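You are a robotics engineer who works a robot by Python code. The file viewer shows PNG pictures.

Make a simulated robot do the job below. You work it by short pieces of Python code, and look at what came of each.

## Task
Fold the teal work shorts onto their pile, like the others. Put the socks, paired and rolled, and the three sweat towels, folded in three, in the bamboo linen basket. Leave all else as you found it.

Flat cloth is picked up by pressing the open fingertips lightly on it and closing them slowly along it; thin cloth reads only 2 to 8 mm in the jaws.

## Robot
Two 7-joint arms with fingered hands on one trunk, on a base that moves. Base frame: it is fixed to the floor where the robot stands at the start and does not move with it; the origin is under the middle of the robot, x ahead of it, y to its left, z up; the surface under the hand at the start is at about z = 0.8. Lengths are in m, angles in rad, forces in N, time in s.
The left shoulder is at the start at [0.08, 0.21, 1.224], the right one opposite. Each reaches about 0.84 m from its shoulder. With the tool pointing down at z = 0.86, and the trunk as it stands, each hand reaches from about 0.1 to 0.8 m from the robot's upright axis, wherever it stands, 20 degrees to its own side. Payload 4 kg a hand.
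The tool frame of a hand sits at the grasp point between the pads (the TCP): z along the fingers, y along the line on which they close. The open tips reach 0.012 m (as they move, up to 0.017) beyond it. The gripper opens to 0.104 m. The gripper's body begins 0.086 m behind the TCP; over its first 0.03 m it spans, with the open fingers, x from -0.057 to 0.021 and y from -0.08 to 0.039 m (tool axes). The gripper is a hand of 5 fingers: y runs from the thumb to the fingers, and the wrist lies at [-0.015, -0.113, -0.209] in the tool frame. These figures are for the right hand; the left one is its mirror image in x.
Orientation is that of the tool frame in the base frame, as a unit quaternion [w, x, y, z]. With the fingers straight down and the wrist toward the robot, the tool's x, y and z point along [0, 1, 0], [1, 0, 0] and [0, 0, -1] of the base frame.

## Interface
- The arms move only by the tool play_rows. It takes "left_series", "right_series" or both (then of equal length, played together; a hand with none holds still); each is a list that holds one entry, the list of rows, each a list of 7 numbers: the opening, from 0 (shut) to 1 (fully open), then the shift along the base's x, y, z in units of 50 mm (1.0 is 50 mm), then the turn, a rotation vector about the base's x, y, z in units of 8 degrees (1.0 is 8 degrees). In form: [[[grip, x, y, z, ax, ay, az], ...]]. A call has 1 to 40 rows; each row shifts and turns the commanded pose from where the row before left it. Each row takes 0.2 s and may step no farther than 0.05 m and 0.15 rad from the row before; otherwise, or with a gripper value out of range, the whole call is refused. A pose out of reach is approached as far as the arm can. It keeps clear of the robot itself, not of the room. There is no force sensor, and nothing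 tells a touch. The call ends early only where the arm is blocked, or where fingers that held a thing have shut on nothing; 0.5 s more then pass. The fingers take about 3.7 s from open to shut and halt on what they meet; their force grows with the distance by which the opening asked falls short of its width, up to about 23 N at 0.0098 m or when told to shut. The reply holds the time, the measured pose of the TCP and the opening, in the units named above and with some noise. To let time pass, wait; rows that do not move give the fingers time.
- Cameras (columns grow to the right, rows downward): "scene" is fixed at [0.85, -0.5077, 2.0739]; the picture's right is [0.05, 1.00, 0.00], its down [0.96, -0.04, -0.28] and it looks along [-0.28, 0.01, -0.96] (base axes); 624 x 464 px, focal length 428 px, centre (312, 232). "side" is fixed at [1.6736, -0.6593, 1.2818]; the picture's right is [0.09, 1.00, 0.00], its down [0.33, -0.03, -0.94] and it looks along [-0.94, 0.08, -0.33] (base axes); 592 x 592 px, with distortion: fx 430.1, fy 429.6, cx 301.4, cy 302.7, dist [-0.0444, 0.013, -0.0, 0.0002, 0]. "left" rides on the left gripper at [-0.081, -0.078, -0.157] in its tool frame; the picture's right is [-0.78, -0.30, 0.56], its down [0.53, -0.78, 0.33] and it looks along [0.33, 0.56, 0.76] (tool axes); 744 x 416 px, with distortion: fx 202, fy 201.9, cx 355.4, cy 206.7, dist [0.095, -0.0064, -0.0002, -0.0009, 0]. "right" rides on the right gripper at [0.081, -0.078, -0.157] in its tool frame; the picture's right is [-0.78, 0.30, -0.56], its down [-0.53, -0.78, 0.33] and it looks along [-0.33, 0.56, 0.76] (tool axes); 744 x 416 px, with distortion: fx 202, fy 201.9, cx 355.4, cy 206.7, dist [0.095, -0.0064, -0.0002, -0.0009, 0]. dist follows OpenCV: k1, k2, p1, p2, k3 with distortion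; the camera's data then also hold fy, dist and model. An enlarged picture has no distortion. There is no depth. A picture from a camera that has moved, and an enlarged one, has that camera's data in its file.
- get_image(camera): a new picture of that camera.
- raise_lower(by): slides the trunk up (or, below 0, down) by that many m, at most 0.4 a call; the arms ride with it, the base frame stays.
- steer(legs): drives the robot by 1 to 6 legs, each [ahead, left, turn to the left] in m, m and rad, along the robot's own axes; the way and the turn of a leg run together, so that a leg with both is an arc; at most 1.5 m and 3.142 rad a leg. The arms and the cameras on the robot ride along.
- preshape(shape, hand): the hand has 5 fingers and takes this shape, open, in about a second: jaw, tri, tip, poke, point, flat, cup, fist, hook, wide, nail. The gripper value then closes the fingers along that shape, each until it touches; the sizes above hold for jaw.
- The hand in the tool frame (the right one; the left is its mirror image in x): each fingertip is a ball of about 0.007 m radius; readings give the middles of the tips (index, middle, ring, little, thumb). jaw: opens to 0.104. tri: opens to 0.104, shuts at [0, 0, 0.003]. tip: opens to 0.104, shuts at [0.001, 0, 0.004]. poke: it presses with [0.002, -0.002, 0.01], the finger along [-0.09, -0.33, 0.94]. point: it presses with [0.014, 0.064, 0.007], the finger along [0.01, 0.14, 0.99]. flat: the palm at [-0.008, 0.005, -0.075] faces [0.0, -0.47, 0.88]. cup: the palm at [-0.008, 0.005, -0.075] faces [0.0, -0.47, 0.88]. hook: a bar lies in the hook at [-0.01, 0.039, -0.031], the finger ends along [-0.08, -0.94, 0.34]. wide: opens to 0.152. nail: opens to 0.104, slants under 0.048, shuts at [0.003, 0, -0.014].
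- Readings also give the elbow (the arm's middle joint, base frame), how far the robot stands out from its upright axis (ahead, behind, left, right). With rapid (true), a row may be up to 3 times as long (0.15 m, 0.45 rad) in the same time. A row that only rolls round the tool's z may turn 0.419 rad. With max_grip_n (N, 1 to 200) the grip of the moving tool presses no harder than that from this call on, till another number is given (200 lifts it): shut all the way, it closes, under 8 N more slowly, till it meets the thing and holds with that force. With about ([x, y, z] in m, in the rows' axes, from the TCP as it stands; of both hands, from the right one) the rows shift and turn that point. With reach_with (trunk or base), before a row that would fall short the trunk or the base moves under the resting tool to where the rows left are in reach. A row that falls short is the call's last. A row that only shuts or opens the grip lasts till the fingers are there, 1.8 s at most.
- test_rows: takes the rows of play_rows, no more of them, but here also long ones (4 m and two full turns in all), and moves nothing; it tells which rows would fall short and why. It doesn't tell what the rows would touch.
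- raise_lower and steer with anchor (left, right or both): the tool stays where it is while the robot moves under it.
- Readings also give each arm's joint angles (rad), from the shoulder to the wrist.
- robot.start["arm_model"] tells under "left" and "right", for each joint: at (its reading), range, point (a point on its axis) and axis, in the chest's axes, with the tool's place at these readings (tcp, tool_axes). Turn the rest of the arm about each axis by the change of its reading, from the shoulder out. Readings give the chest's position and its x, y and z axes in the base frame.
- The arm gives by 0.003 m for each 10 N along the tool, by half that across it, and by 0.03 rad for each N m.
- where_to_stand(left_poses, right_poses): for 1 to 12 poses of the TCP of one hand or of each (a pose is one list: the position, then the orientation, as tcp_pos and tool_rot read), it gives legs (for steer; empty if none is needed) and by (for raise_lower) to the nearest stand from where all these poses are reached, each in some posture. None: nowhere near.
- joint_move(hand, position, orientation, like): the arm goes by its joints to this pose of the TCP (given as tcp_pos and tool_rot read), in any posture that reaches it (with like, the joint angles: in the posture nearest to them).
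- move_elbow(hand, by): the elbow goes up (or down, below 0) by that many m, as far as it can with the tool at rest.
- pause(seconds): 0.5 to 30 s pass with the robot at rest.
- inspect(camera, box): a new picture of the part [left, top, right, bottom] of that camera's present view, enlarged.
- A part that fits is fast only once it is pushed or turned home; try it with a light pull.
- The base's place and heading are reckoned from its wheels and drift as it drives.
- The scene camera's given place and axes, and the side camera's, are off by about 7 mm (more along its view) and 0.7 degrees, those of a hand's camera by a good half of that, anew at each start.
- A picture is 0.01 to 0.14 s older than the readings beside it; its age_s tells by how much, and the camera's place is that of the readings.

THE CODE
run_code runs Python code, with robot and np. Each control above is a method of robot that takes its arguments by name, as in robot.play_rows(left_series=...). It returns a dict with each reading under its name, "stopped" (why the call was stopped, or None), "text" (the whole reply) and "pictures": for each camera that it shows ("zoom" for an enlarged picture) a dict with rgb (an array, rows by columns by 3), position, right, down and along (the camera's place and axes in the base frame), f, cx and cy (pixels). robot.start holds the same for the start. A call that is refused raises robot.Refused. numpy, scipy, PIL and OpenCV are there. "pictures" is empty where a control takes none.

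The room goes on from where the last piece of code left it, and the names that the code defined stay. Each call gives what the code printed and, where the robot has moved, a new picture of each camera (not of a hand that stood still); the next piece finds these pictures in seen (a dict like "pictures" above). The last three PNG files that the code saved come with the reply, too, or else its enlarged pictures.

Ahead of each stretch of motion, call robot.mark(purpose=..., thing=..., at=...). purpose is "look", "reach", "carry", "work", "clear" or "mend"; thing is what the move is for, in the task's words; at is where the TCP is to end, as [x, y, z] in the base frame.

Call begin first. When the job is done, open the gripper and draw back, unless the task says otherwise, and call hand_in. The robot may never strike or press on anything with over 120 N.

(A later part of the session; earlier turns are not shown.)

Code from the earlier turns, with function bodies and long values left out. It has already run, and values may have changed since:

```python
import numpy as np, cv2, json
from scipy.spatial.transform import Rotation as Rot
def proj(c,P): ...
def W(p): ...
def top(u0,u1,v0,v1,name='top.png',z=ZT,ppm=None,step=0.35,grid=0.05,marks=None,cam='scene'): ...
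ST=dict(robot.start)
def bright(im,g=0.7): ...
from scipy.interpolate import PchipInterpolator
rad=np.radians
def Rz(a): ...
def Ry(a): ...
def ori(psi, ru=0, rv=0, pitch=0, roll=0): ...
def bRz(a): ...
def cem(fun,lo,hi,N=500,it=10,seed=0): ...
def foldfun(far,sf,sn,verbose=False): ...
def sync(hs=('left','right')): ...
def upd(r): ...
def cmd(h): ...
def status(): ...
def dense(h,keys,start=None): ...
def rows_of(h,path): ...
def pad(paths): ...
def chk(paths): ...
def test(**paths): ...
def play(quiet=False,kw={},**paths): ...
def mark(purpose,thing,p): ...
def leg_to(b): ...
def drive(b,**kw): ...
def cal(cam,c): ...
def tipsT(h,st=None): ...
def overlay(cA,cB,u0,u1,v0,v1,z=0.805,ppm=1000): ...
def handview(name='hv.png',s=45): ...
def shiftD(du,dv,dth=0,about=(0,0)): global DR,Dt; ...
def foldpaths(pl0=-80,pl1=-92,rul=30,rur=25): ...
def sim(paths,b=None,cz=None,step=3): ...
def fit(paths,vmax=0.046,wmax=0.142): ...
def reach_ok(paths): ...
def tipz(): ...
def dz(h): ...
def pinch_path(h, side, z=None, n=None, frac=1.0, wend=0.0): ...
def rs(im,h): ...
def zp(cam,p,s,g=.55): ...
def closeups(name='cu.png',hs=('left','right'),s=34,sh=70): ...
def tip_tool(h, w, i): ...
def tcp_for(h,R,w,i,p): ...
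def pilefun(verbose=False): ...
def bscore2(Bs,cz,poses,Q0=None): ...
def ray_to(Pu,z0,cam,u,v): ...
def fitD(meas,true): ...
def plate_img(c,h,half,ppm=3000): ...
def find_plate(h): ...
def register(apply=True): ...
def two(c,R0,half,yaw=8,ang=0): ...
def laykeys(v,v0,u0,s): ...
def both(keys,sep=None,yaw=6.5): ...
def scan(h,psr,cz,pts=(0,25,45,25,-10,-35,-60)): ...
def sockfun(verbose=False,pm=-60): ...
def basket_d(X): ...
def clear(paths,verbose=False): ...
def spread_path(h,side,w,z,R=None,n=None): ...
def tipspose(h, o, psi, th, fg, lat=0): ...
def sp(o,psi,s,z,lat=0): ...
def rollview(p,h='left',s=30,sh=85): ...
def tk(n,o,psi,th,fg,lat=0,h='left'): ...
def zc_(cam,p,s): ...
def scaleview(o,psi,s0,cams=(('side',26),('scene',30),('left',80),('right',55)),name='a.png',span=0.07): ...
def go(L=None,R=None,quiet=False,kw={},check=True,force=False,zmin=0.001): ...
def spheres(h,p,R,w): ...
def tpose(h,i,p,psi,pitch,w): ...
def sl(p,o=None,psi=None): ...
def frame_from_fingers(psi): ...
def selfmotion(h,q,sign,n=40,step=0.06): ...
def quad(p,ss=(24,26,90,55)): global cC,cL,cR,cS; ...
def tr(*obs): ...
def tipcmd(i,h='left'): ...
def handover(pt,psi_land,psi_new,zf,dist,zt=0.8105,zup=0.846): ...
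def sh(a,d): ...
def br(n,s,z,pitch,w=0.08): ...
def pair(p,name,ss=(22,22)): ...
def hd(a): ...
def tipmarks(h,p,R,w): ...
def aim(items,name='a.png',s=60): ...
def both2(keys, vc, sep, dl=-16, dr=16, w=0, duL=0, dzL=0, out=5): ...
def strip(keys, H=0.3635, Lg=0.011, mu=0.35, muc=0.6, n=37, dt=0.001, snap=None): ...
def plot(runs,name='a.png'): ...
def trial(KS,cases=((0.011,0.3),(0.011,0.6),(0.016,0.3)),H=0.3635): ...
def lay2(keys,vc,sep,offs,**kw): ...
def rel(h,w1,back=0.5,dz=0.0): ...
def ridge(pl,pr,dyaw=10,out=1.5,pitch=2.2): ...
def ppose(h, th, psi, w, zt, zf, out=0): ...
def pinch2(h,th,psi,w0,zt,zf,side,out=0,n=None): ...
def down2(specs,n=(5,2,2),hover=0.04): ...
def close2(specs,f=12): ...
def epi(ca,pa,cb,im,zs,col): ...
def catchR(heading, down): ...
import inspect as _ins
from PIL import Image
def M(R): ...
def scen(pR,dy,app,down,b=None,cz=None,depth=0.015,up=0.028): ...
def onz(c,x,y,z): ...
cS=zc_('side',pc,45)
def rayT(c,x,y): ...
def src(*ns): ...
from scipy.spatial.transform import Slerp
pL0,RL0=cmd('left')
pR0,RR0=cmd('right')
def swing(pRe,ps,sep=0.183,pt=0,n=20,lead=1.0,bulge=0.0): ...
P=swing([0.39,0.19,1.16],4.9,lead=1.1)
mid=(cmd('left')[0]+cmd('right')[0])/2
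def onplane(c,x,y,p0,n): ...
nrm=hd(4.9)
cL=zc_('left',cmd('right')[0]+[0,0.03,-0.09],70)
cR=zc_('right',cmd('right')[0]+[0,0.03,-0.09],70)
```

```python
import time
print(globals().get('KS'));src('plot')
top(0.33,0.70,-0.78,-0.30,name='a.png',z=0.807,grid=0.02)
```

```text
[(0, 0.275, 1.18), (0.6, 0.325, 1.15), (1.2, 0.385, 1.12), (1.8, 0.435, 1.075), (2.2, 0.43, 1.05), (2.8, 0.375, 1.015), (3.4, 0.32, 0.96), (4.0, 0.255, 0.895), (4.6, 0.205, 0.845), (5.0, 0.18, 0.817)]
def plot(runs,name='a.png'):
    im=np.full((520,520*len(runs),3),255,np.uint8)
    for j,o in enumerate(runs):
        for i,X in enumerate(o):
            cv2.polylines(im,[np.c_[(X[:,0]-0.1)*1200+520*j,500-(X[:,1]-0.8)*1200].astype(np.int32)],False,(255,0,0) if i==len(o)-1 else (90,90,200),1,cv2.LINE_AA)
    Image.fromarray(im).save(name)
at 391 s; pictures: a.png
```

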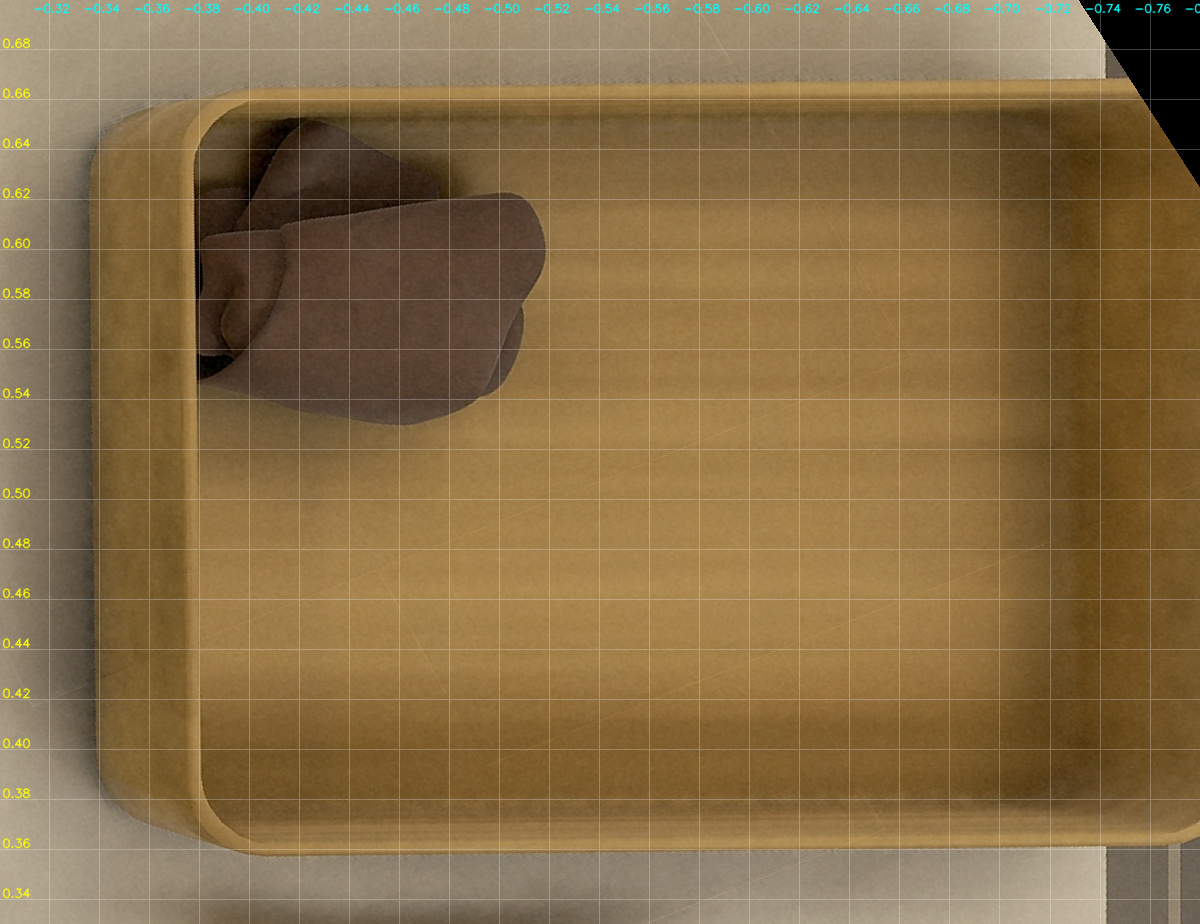

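```python
def strip2(keys,long=0.24,short=0.12,loop=0.022,Lg=0.011,mu=0.35,muc=0.6,floor=0.807,wall=0.378,ds=0.006,dt=2e-4,trel=None,damp=3.0,snap=0.4,th=0.0025,socks=True):
    # keys (t,u,z,pitch,w); chain from the short end over the pinch to the long end
    K=np.array(keys,float);F=PchipInterpolator(K[:,0],K[:,1:],axis=0)
    ns,nl,no=[int(round(x/ds)) for x in (short,long,loop)];N=ns+2*no+nl+1;ia,ib=ns,ns+2*no
    u,z,pt,w=F(0);X=np.zeros((N,2))
    for i in range(N):
        s=i-(ns+no);X[i]=[u+np.sign(s)*th/2*min(abs(s),1),z+no*ds-abs(s)*ds]
    V=np.zeros_like(X);g=9.81;B=g*Lg**3;ks=0.25/dt**2;kc=0.1/dt**2;out=[];I=np.arange(N);far=np.abs(I[:,None]-I[None])>2
    T_=K[-1,0];n=int(T_/dt);tt=np.arange(n)*dt;FF=F(tt);pi=pj=None
    for k in range(n):
        u,z,pt,w=FF[k];a=np.radians(pt);ez=np.array([np.sin(a),-np.cos(a)]);ey=np.array([np.cos(a),np.sin(a)]);c=np.array([u,z])
        D=X[1:]-X[:-1];L=np.hypot(D[:,0],D[:,1]);E=D/L[:,None];A=np.zeros_like(X);A[:,1]=-g
        f=(ks*(L-ds)+0.1/dt*((V[1:]-V[:-1])*E).sum(1))[:,None]*E;A[:-1]+=f;A[1:]-=f
        an=np.arctan2(E[:-1,0]*E[1:,1]-E[:-1,1]*E[1:,0],(E[:-1]*E[1:]).sum(1));Nn=np.c_[-E[:,1],E[:,0]]/L[:,None];m=(B/ds**2*an)[:,None]
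        A[:-2]-=m*Nn[:-1];A[2:]-=m*Nn[1:];A[1:-1]+=m*(Nn[:-1]+Nn[1:])
        if k%50==0:
            d2=((X[:,None]-X[None,:-1])**2).sum(2);pi,pj=np.nonzero((d2<0.013**2)&far[:,:-1]&far[:,1:])
        if len(pi):
            s=np.clip(((X[pi]-X[pj])*E[pj]).sum(1)/L[pj],0,1);r=X[pi]-X[pj]-s[:,None]*D[pj];d=np.hypot(r[:,0],r[:,1]);h=d<th
            if h.any():
                i_,j_,s_=pi[h],pj[h],s[h][:,None];nn=r[h]/np.maximum(d[h],1e-6)[:,None];vr=V[i_]-V[j_]*(1-s_)-V[j_+1]*s_;vn=(vr*nn).sum(1);fn=np.maximum(0.2*kc*(th-d[h])-0.02/dt*vn,0);vt=vr-vn[:,None]*nn;sp=np.hypot(vt[:,0],vt[:,1])+1e-9
                ff=fn[:,None]*nn-(np.minimum(muc*fn,0.15*sp/dt)/sp)[:,None]*vt;np.add.at(A,i_,ff);np.add.at(A,j_,-ff*(1-s_));np.add.at(A,j_+1,-ff*s_)
        V+=dt*(A-damp*V)
        def hit(pen,nn,mu_):
            h=pen>0
            if h.any():
                nn=np.broadcast_to(nn,X.shape)[h];v=V[h];vn=(v*nn).sum(1);j=np.maximum(np.minimum(pen[h]*0.1/dt,0.3)-vn,0);vt=v-vn[:,None]*nn;sp=np.hypot(vt[:,0],vt[:,1])+1e-9
                V[h]=v+j[:,None]*nn-(np.minimum(mu_*j,sp)/sp)[:,None]*vt
        hit(floor+th/2-X[:,1],np.array([0,1.]),mu)
        r=X-np.c_[np.full(N,wall-0.004),np.minimum(X[:,1],0.882)];d=np.hypot(r[:,0],r[:,1]);hit(0.005-d,r/d[:,None],0.35)
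        if socks: r=X-[0.56,0.832];d=np.hypot(r[:,0],r[:,1]);hit(0.028-d,r/d[:,None],0.6)
        if w>0.004:
            for y_,z_,r_ in ((w/2+.007,.004,.007),(w/2.3+.013,-.005,.008),(w/2.6+.02,-.013,.009),(-w/2-.008,.003,.007),(-w/2.3-.012,-.006,.008),(-w/2.4-.016,-.015,.009),(-w/2.5-.02,-.025,.011)):
                r=X-(c+y_*ey+z_*ez);d=np.hypot(r[:,0],r[:,1]);hit(r_-d,r/d[:,None],0.8)
        X+=dt*V
        if w<=0.004:
            for i_,sy,sz in ((ia,-1,0),(ia+1,-1,-1),(ib,1,0),(ib-1,1,-1)): X[i_]=c+sy*th/2*ey+sz*ds*ez;V[i_]=0
        if k%int(snap/dt)==0 or k==n-1: out.append(X.copy())
    return out
def show2(runs,name='a.png'):
    im=np.full((620,460*len(runs),3),255,np.uint8);S=2000
    for j,o in enumerate(runs):
        f=lambda X:np.c_[(X[:,0]-0.36)*S+460*j,600-(X[:,1]-0.8)*S].astype(np.int32)
        cv2.polylines(im,[f(np.array([[0.378,0.886],[0.378,0.807],[0.58,0.807]]))],False,(0,0,0),1);cv2.circle(im,tuple(int(x) for x in f(np.array([[0.56,0.832]]))[0]),56,(120,60,0),1)
        for i,X in enumerate(o): cv2.polylines(im,[f(X)],False,(255,0,0) if i==len(o)-1 else (150,150,220),1,cv2.LINE_AA)
    Image.fromarray(im).save(name)
KB=[(0,0.394,1.07,0,0),(0.4,0.400,1.045,0,0),(0.8,0.43,1.022,0,0),(1.4,0.48,0.98,0,0),(2.0,0.525,0.935,0,0),(2.4,0.52,0.915,3,0),(2.8,0.48,0.895,8,0),(3.2,0.445,0.872,12,0),(3.6,0.42,0.85,15,0),(3.8,0.42,0.85,15,0.0),(4.4,0.416,0.85,15,0.022),(5.2,0.405,0.90,10,0.022),(5.6,0.405,0.92,10,0.022)]
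t0=time.time();runs=[strip2(KB,Lg=Lg,mu=mu) for Lg,mu in ((0.011,0.3),(0.011,0.6),(0.016,0.3))];print(time.time()-t0)
for o in runs: X=o[-1];print('ends',X[0],X[-1],'ext',X[:,0].min().round(3),X[:,0].max().round(3),'top',X[:,1].max().round(3))
show2(runs)
```

```text
21.464134693145752
ends [0.512 0.811] [0.394 0.808] ext 0.379 0.516 top 0.822
ends [0.511 0.811] [0.396 0.808] ext 0.379 0.516 top 0.823
ends [0.509 0.811] [0.395 0.808] ext 0.379 0.516 top 0.823
at 391 s; pictures: a.png
```

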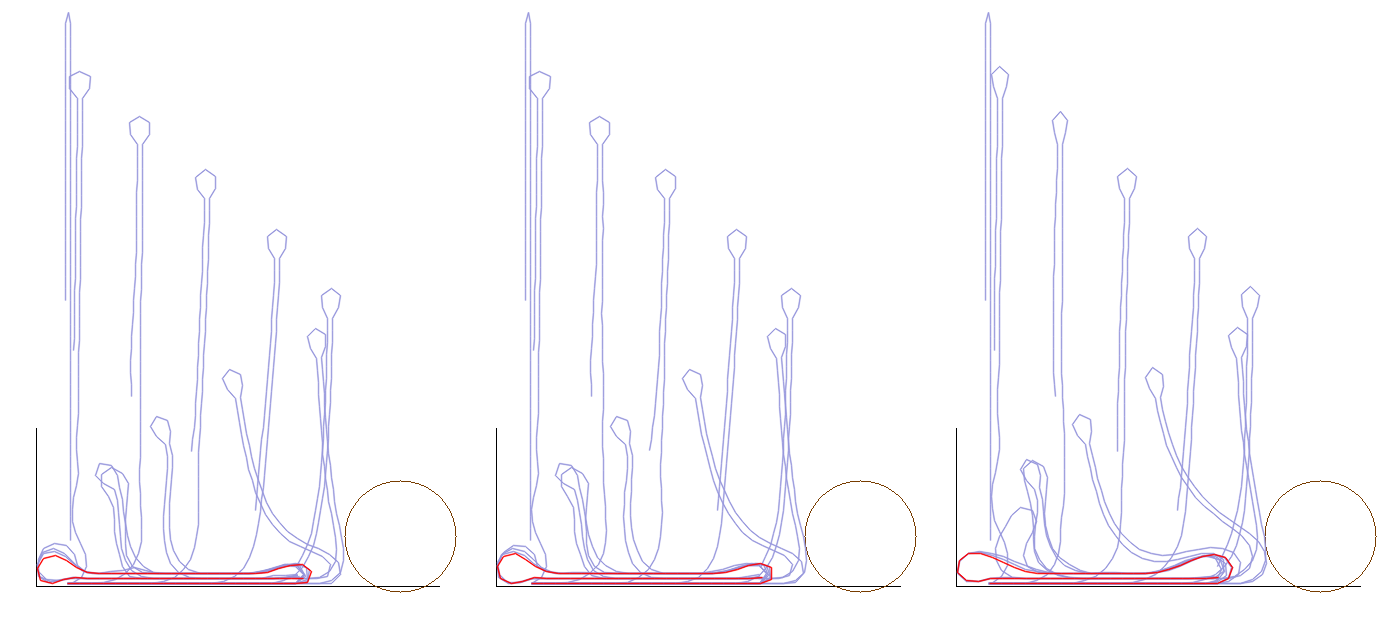

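```python
def bkeys(dz=0.0,du=0.0,H=0.24):
    z=dz+H-0.24
    return [(4,0.392+du,1.10+z,8),(2,0.394+du,1.062+z,10),(1,0.399+du,1.045+z,10),(2,0.43+du,1.022+z,11),(3,0.48+du,0.98+z,13),(3,0.52+du,0.937+z,15),(2,0.515+du,0.915+dz,15),(2,0.48+du,0.895+dz,15),(2,0.447+du,0.872+dz,15),(2,0.424+du,0.851+dz,15)]
L,R=both2(bkeys()+[(3,0.42,0.851,15,0.022),(4,0.41,0.91,10,0.022)],-0.555,0.184)
st=both2([(1,0.39,1.16,5)],-0.555,0.184)
P={'left':dense('left',L,start=st[0][0][1:]),'right':dense('right',R,start=st[1][0][1:])}
G,Z,Bk=clear(P);print(G.min(),Z.min(),np.round(Bk,3))
for b in ([-0.185,-0.46,-8],[-0.19,-0.45,-5],[-0.18,-0.45,0]):
    print(b);sim(P,b=np.array(b),step=5)
print(robot.start.keys()); print({k:v for k,v in ST.items() if 'out' in k or 'stand' in k})
```

```text
0.05107088852113444 0.055222722757394926 [ 0.25   0.235  0.22   0.203  0.184  0.165  0.148  0.137  0.13   0.124  0.115  0.103  0.091  0.079  0.067  0.058  0.05   0.043  0.037  0.033  0.021  0.002
 -0.008 -0.009 -0.009 -0.009 -0.01  -0.011  0.005  0.012]
[-0.185, -0.46, -8]
4 {'left': (0.0, 0.63, 5.0, 1.72, 1.14), 'right': (0.0, 0.76, 1.0, 1.58, 1.22), 'gap': 0.049}
9 {'left': (0.0, 0.91, 5.0, 1.49, 1.12), 'right': (0.0, 0.94, 1.0, 1.33, 1.16), 'gap': 0.049}
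14 {'left': (0.0, 1.06, 3.0, 1.09, 1.1), 'right': (0.0, 0.82, 3.0, 0.86, 1.13), 'gap': 0.049}
19 {'left': (0.0, 1.21, 3.0, 1.25, 1.05), 'right': (0.0, 1.04, 3.0, 1.07, 1.08), 'gap': 0.049}
24 {'left': (0.0, 1.23, 3.0, 1.33, 1.02), 'right': (0.0, 1.15, 3.0, 1.19, 1.05), 'gap': 0.049}
29 {'left': (0.0, 1.0, 5.0, 1.49, 1.03), 'right': (0.0, 1.21, 5.0, 1.34, 1.06), 'gap': 0.049}
[-0.19, -0.45, -5]
4 {'left': (0.0, 0.65, 5.0, 1.63, 1.15), 'right': (0.0, 0.77, 1.0, 1.6, 1.21), 'gap': 0.049}
9 {'left': (0.0, 0.93, 5.0, 1.4, 1.12), 'right': (0.0, 0.95, 1.0, 1.35, 1.16), 'gap': 0.049}
14 {'left': (0.0, 0.94, 3.0, 0.98, 1.11), 'right': (0.0, 0.86, 3.0, 0.89, 1.13), 'gap': 0.049}
19 {'left': (0.0, 1.12, 3.0, 1.15, 1.06), 'right': (0.0, 1.06, 3.0, 1.1, 1.08), 'gap': 0.049}
24 {'left': (0.0, 1.21, 3.0, 1.25, 1.03), 'right': (0.0, 1.13, 0.0, 1.21, 1.04), 'gap': 0.049}
29 {'left': (0.0, 1.02, 5.0, 1.4, 1.04), 'right': (0.0, 1.13, 0.0, 1.36, 1.06), 'gap': 0.049}
[-0.18, -0.45, 0]
4 {'left': (0.0, 0.67, 5.0, 1.58, 1.15), 'right': (0.0, 0.79, 1.0, 1.72, 1.21), 'gap': 0.049}
9 {'left': (0.0, 0.95, 5.0, 1.35, 1.13), 'right': (0.0, 0.98, 1.0, 1.48, 1.16), 'gap': 0.049}
14 {'left': (0.0, 0.88, 3.0, 0.92, 1.12), 'right': (0.0, 1.02, 3.0, 1.06, 1.12), 'gap': 0.049}
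19 {'left': (0.0, 1.07, 3.0, 1.1, 1.06), 'right': (0.0, 1.04, 0.0, 1.23, 1.07), 'gap': 0.049}
24 {'left': (0.0, 1.17, 3.0, 1.2, 1.03), 'right': (0.0, 0.91, 0.0, 1.33, 1.03), 'gap': 0.049}
29 {'left': (0.0, 1.04, 5.0, 1.35, 1.05), 'right': (0.0, 0.93, 0.0, 1.48, 1.04), 'gap': 0.049}
dict_keys(['stopped', 'text', 'clock', 'left_tcp_pos', 'left_tool_rot', 'left_grip_width', 'left_shape', 'left_fingertips', 'left_joint angles', 'left_elbow', 'right_tcp_pos', 'right_tool_rot', 'right_grip_width', 'right_shape', 'right_fingertips', 'right_joint angles', 'right_elbow', 'trunk travel left (down, up)', 'robot x, y, heading', 'stands out', 'chest position', 'chest axes', 'pictures', 'arm_model'])
{'stands out': [0.62, 0.27, 0.41, 0.49], "left joints allow a turn about the tool's z of": [1.92, -1.92], "right joints allow a turn about the tool's z of": [1.92, -1.92]}
at 391 s; pictures: none, as the robot has not moved
```

```python
head=[(0,0.394,1.07,8,0),(0.4,0.400,1.045,8,0),(0.8,0.43,1.022,9,0),(1.4,0.48,0.98,10,0),(2.0,0.52,0.937,12,0),(2.4,0.515,0.915,10,0),(2.8,0.48,0.897,8,0)]
Ka=head+[(3.2,0.45,0.88,5,0),(3.6,0.425,0.865,3,0),(3.8,0.425,0.865,3,0.0),(4.4,0.427,0.868,3,0.02),(5.2,0.41,0.92,3,0.022),(5.6,0.41,0.94,3,0.022)]
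Kb=head+[(3.2,0.455,0.888,5,0),(3.6,0.435,0.88,3,0),(3.8,0.435,0.88,3,0.0),(4.4,0.43,0.883,3,0.02),(5.2,0.41,0.92,3,0.022),(5.6,0.41,0.94,3,0.022)]
runs=[strip2(K,Lg=Lg,mu=0.4,snap=0.2) for K in (Ka,Kb) for Lg in (0.011,0.016)]
for o in runs: X=o[-1];print('ends',X[0],X[-1],'ext',X[:,0].min().round(3),X[:,0].max().round(3),'top',X[:,1].max().round(3))
show2([o[12:] for o in runs])
for K in (Ka,Kb):
    ks=[(2,u,z,pt,w) for t,u,z,pt,w in K[6:]]
    L,R=both2(ks,-0.555,0.184);P={'left':[k[1:] for k in L],'right':[k[1:] for k in R]};P={h:[(np.array(p),R_,w) for p,R_,w in v] for h,v in P.items()};print(np.round(clear(P)[2],3))
```

```text
ends [0.51  0.811] [0.396 0.808] ext 0.379 0.515 top 0.827
ends [0.509 0.811] [0.398 0.808] ext 0.379 0.517 top 0.824
ends [0.503 0.811] [0.396 0.808] ext 0.396 0.509 top 0.826
ends [0.505 0.811] [0.398 0.808] ext 0.379 0.515 top 0.832
[0.037 0.032 0.01  0.01  0.005 0.024 0.043]
[0.037 0.033 0.024 0.024 0.016 0.024 0.043]
at 391 s; pictures: a.png
```

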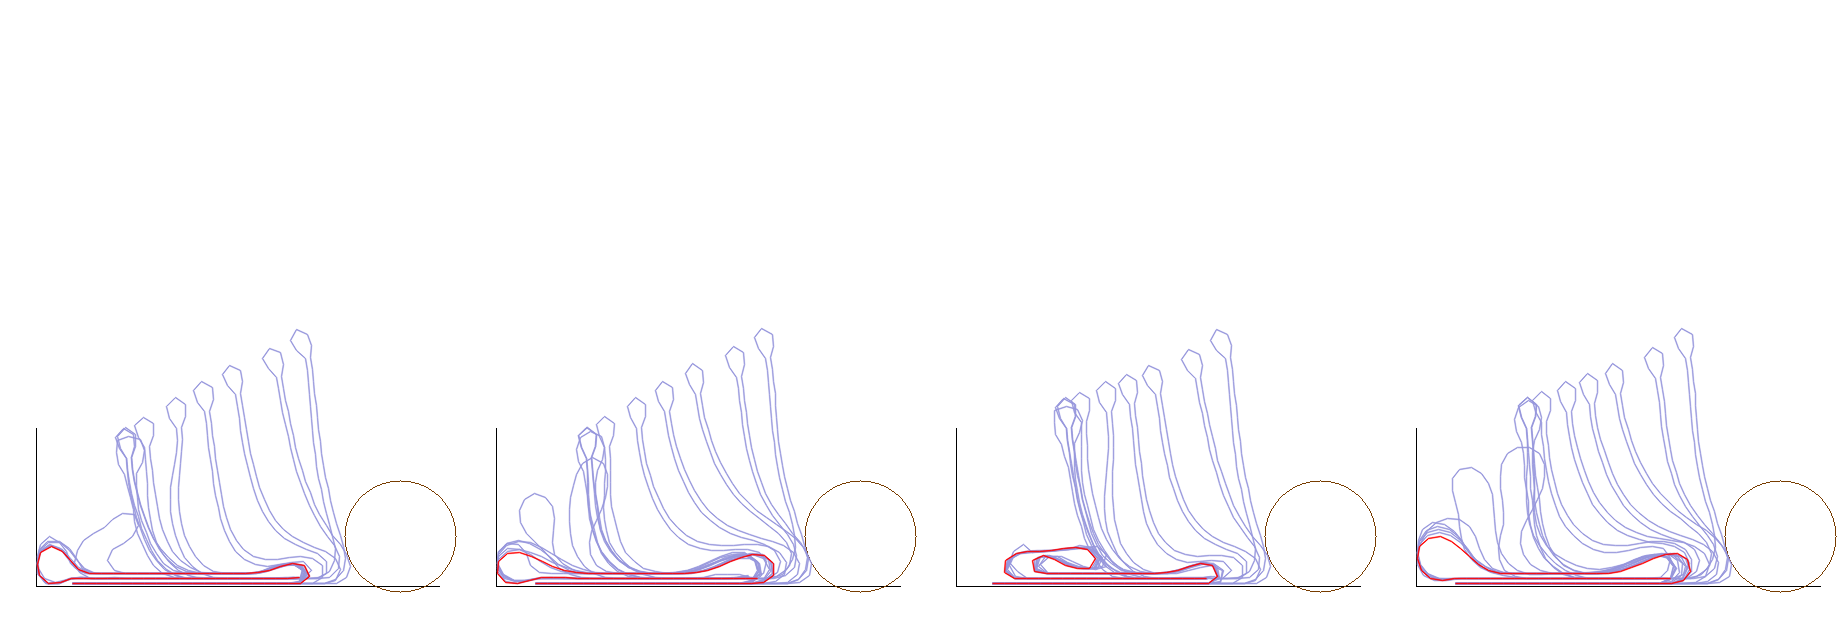

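```python
def basket_d(X):
    q=np.abs(X[:,:2]-[0.5145,-0.536])-np.array([0.1435,0.199])+0.03
    d=np.linalg.norm(np.maximum(q,0),axis=1)+np.minimum(q.max(1),0)-0.03
    return np.hypot(np.maximum(np.abs(d+0.0035)-0.0035,0),np.maximum(X[:,2]-0.886,0))
mark('carry','blue sweat towel',[0.38,-0.585,1.16])
drive([-0.185,-0.44,-3.5])
register(apply=False)
def rimpts(z=0.886,n=8):
    o=[]
    for (su,sv,a0) in ((1,1,0),(-1,1,90),(-1,-1,180),(1,-1,270)):
        c=np.array([0.5145+su*(0.1435-0.03),-0.536+sv*(0.199-0.03)])
        o+=[[*(c+0.03*hd(a0+a)[:2]),z] for a in np.linspace(0,90,n)]
    o=np.array(o+[o[0]]);return np.vstack([np.linspace(o[i],o[i+1],max(2,int(np.linalg.norm(o[i+1]-o[i])/0.01)+1))[:-1] for i in range(len(o)-1)])
def rimshow(p=(0.40,-0.535,0.886),s=130):
    global cL,cR
    cL,cR=zc_('left',np.array(p),s),zc_('right',np.array(p),s)
    for c,nm in ((cL,'a.png'),(cR,'b.png')):
        im=cv2.resize(bright(c['rgb'],.55),(1488,832))
        for q in rimpts():
            x=proj(c,W(q))*2
            if np.abs(x).max()<3000:cv2.circle(im,tuple(map(int,x)),2,(255,0,0),-1)
        Image.fromarray(im).save(nm)
rimshow()
```

```text
left p [ 0.387 -0.411  1.16 ] err mm [0. 0. 0.] ang 0.0 w 0.007 q [0.414, 1.3, -0.892, 1.588, 0.887, -1.628, 0.586]
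right p [ 0.377 -0.595  1.16 ] err mm [0. 0. 0.] ang 0.0 w 0.005 q [0.724, 1.73, -1.37, 1.607, 1.386, -1.176, 0.703]
base [-0.18  -0.447 -3.312] cz 1.2687 t 395.4 stopped None
left off mm [10.  -1.9] ncc 0.91
at 396 s; pictures: scene, right, left, side, a.png, b.png
```

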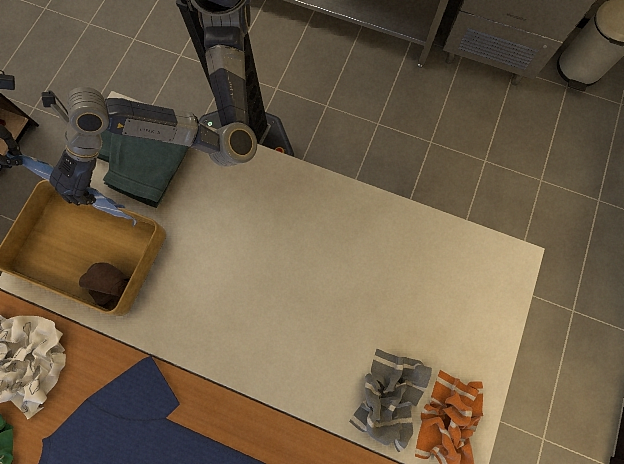

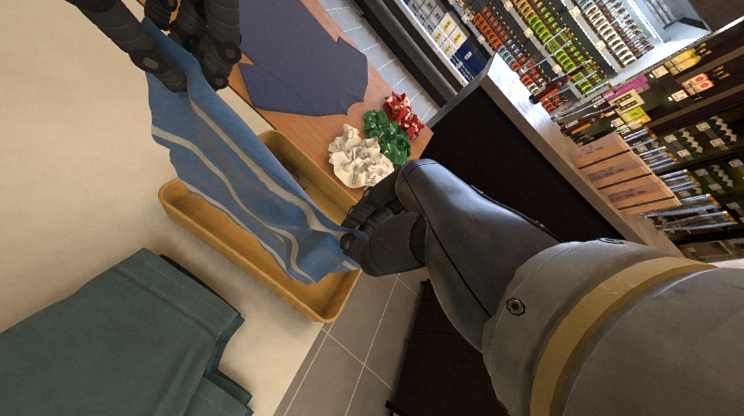

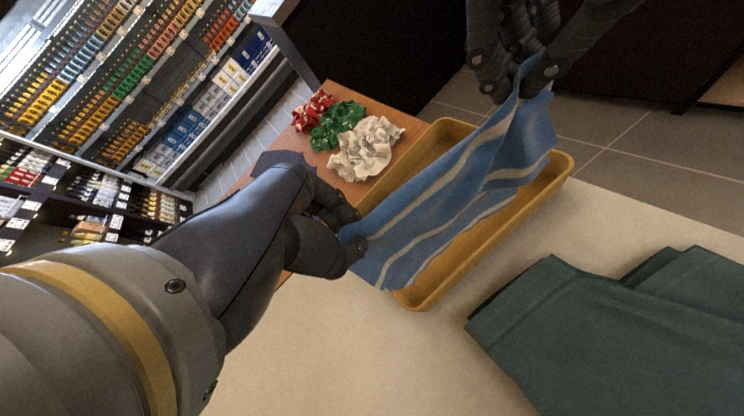

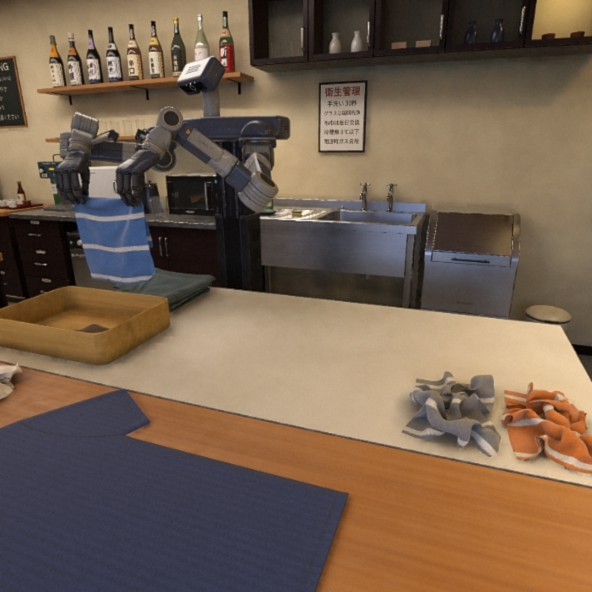

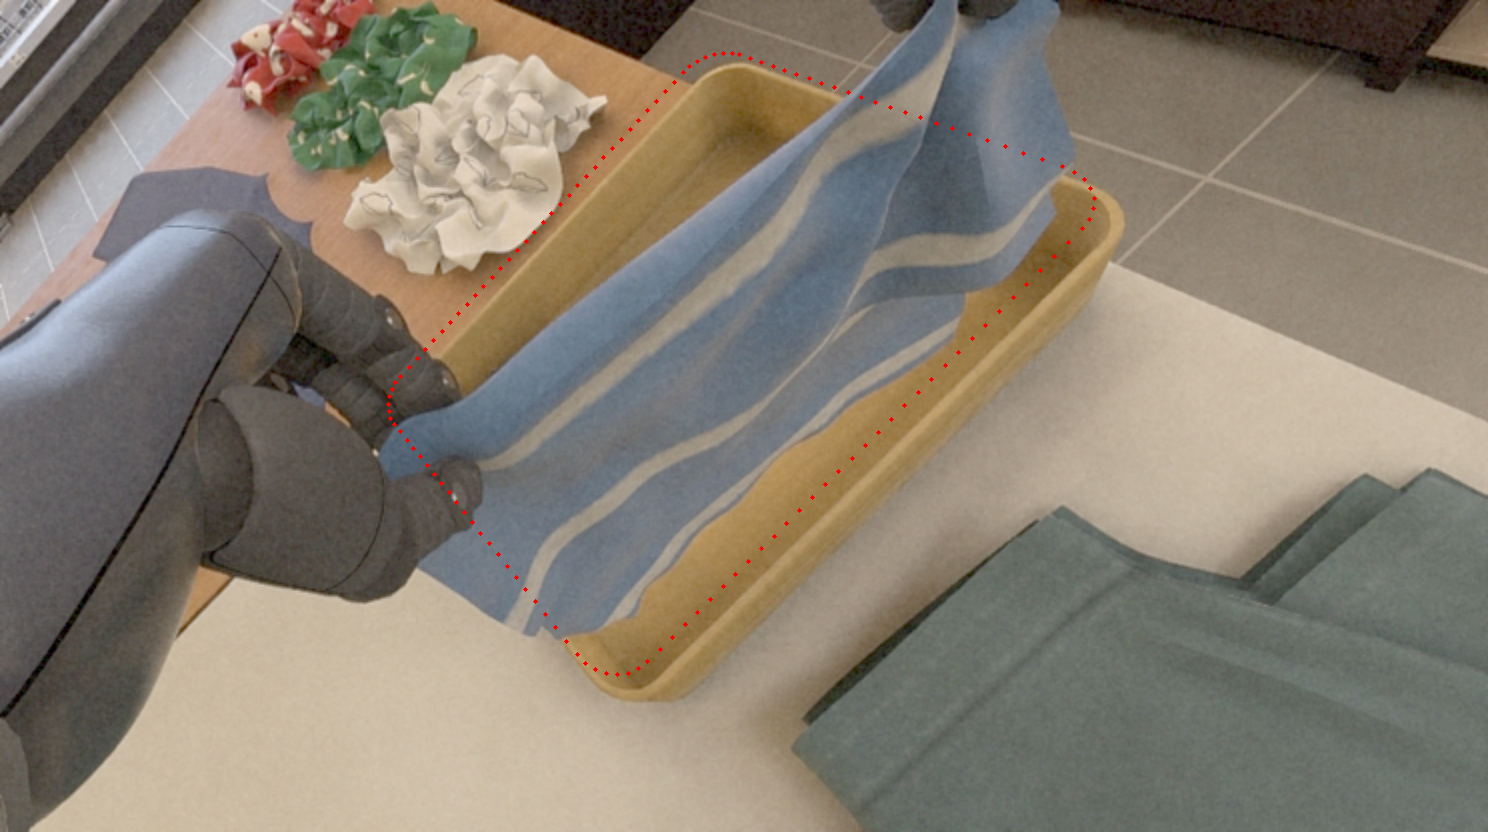

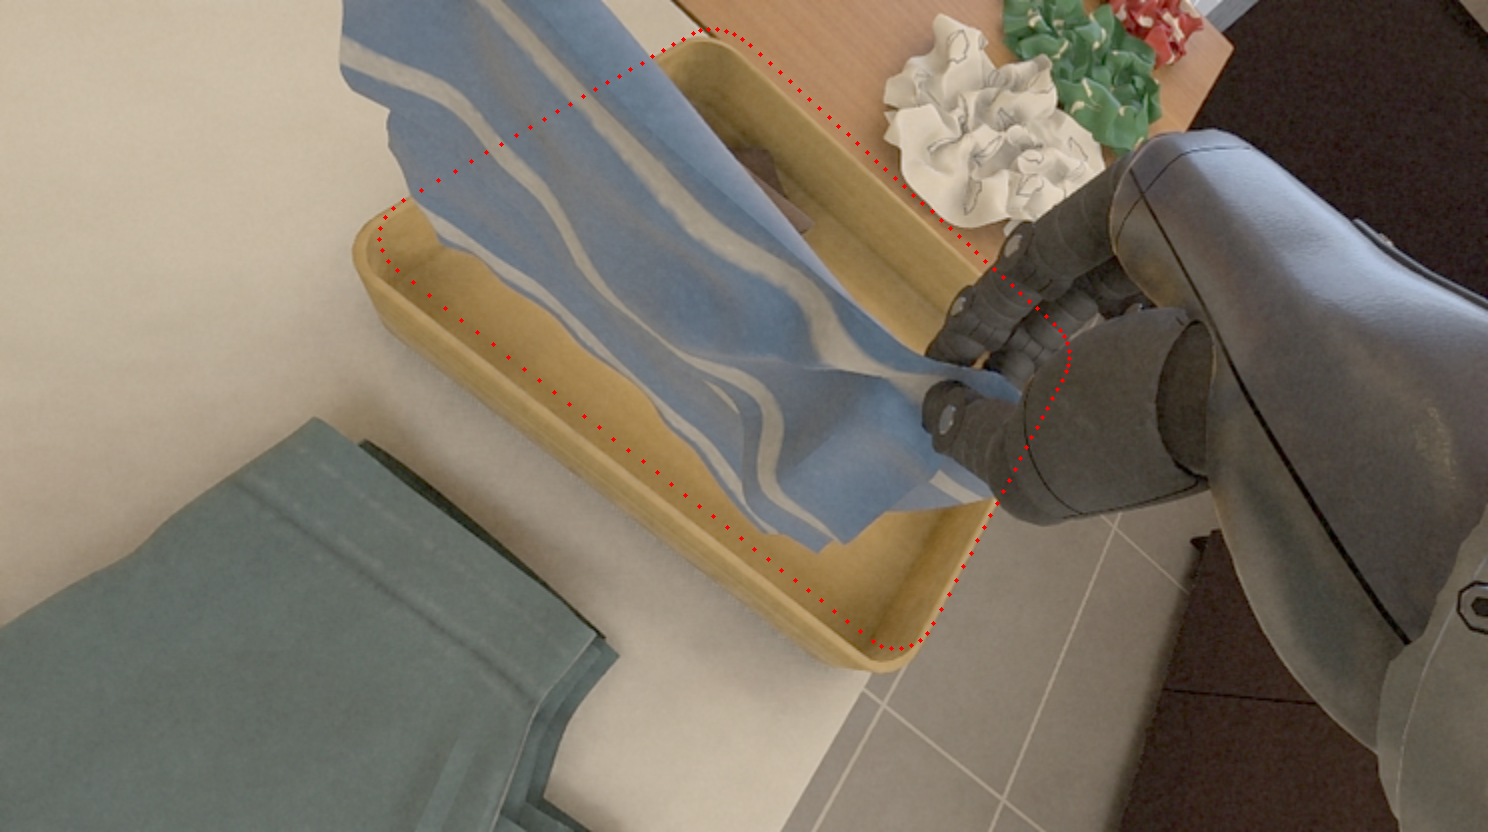

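```python
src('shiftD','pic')
shiftD(0.013,-0.002);sync();status()
VC=-0.555;SEP=0.184
L,R=lay2([(4,0.392,1.135,5),(3,0.393,1.09,7),(2,0.394,1.064,8)],VC,SEP,[(0,-0.009),(0,-0.012),(0,-0.012)])
mark('carry','blue sweat towel',R[-1][1])
go(L=L,R=R)
rimshow((0.39,-0.545,0.89),140)
```

```text
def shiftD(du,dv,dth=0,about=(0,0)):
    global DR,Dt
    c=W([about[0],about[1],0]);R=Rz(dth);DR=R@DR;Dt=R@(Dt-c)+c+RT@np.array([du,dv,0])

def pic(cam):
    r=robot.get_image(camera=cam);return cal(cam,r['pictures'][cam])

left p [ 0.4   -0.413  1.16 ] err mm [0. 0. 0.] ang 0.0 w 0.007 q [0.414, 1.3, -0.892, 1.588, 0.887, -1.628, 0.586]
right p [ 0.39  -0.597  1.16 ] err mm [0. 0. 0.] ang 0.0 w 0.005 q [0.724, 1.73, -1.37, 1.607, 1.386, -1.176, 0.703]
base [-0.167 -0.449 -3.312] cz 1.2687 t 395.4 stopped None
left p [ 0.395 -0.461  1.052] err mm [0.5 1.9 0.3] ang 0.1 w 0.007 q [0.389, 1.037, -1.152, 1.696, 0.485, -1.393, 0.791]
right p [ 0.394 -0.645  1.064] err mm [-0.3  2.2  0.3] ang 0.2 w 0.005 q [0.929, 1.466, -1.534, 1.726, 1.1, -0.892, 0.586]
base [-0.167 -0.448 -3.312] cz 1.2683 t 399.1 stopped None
at 400 s; pictures: scene, right, left, side, a.png, b.png
```

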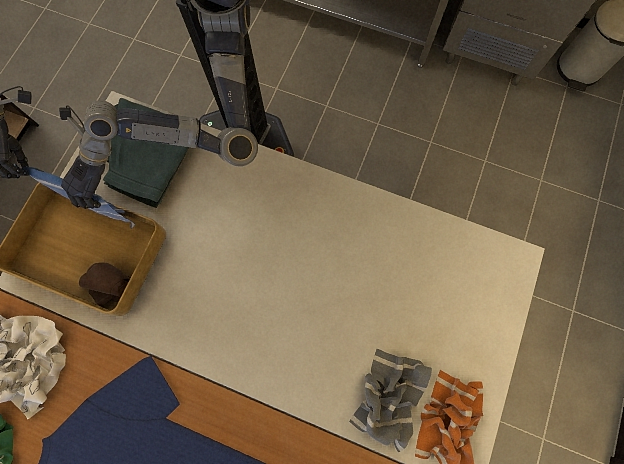

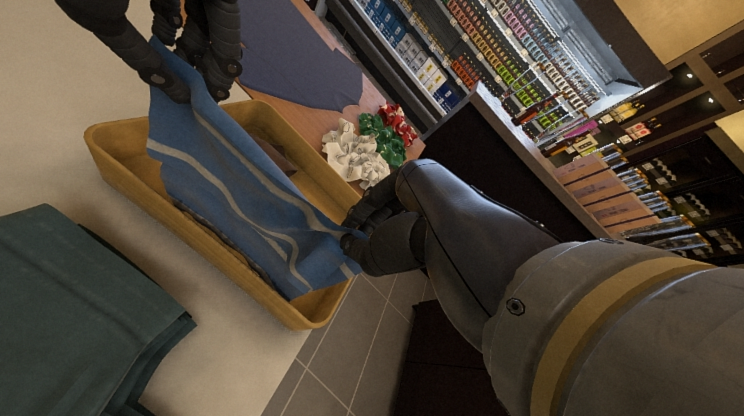

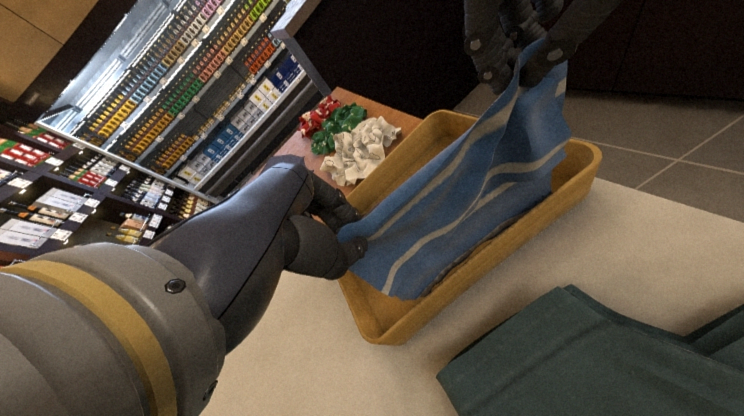

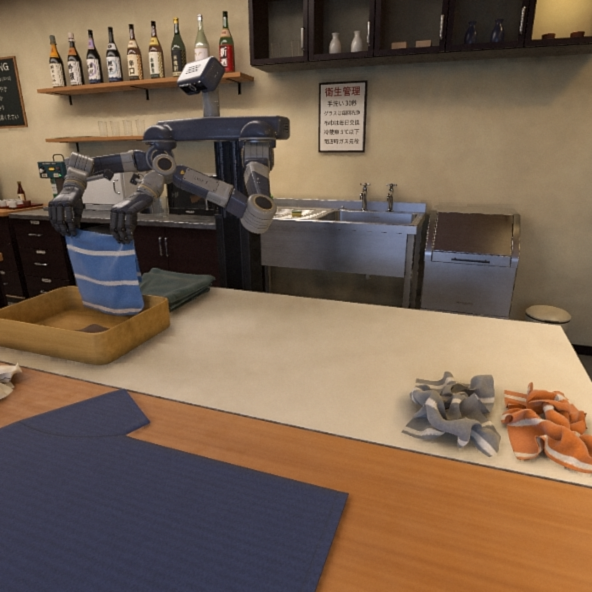

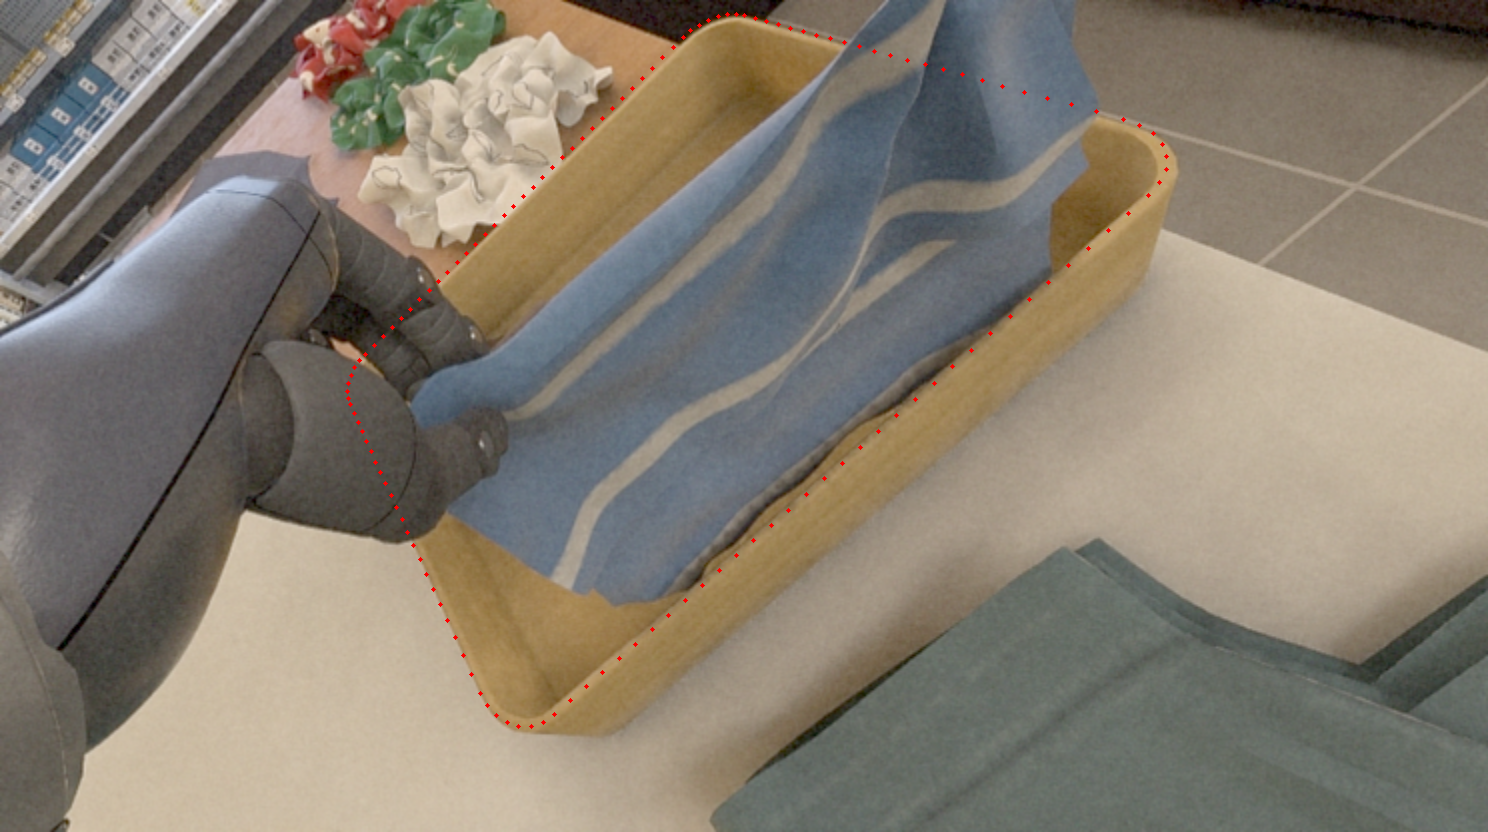

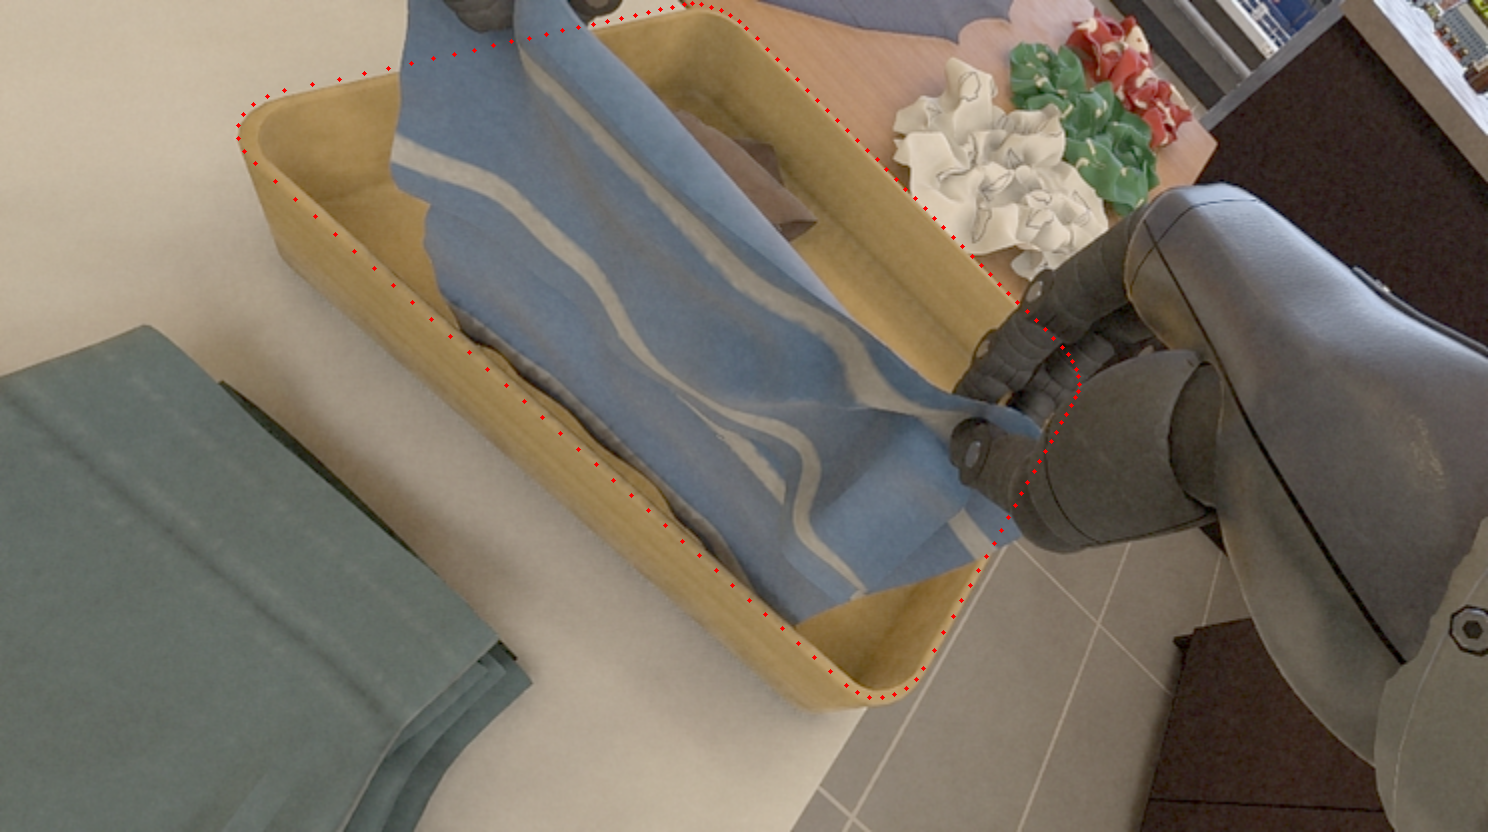

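```python
cS=zc_('side',np.array([0.394,-0.555,0.93]),60);cC=zc_('scene',np.array([0.40,-0.53,0.9]),60)
im=bright(cS['rgb'],.55).copy()
for v in np.arange(-0.68,-0.42,0.025):
    for z,col in ((0.807,(255,0,0)),(0.838,(0,255,0)),(0.93,(0,255,0)),(1.02,(0,255,0))): cv2.circle(im,tuple(map(int,proj(cS,W([0.394,v,z])))),2,col,-1)
Image.fromarray(np.hstack([im,np.pad(bright(cC['rgb'],.55),((0,128),(0,0),(0,0)))])).save('a.png')
```

```text
at 400 s; pictures: a.png
```

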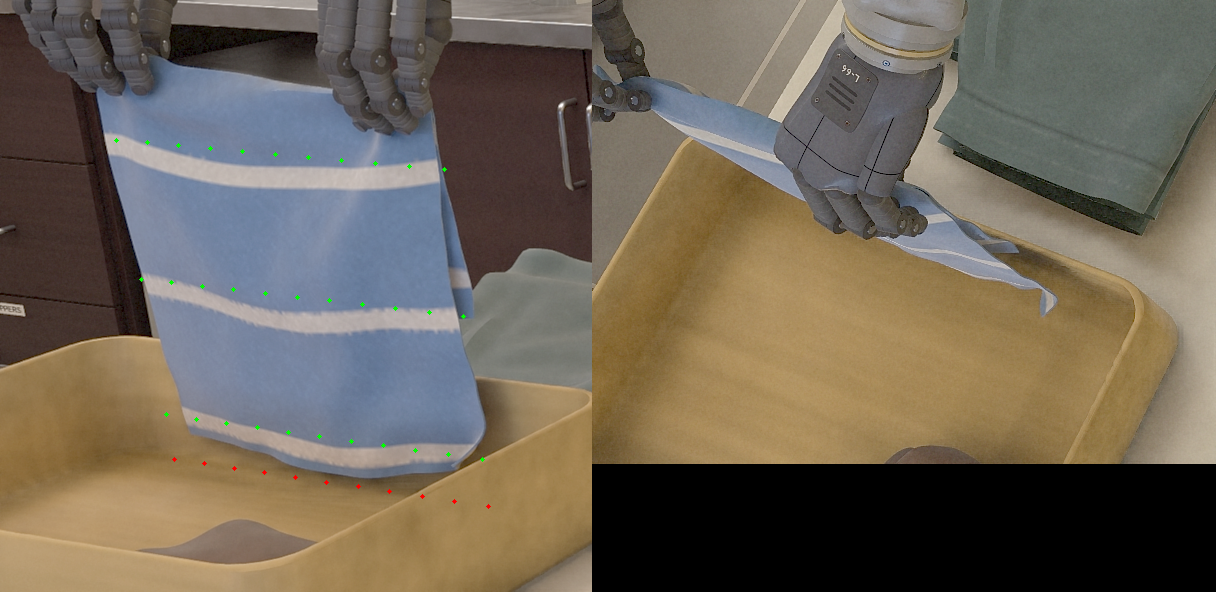

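```python
ks=[(1,0.400,1.053,8),(2,0.432,1.03,9),(3,0.482,0.987,10),(3,0.522,0.943,12)]
L,R=lay2(ks,VC,SEP,[(0,-0.012)]*4)
mark('work','blue sweat towel',R[-1][1])
go(L=L,R=R)
def bq(p=(0.46,-0.555,0.85),ss=(55,55,130,130)): quad(np.array(p),ss=ss)
bq()
```

```text
left p [ 0.522 -0.461  0.931] err mm [0.4 1.6 0.4] ang 0.3 w 0.007 q [0.246, 0.99, -1.189, 1.052, 0.422, -0.796, 0.66]
right p [ 0.521 -0.645  0.943] err mm [-0.6  1.5  0.1] ang 0.2 w 0.005 q [0.597, 1.243, -1.606, 1.07, 1.089, -0.527, 0.295]
base [-0.167 -0.448 -3.312] cz 1.2697 t 402.1 stopped None
at 403 s; pictures: scene, right, left, side, a.png, b.png
```

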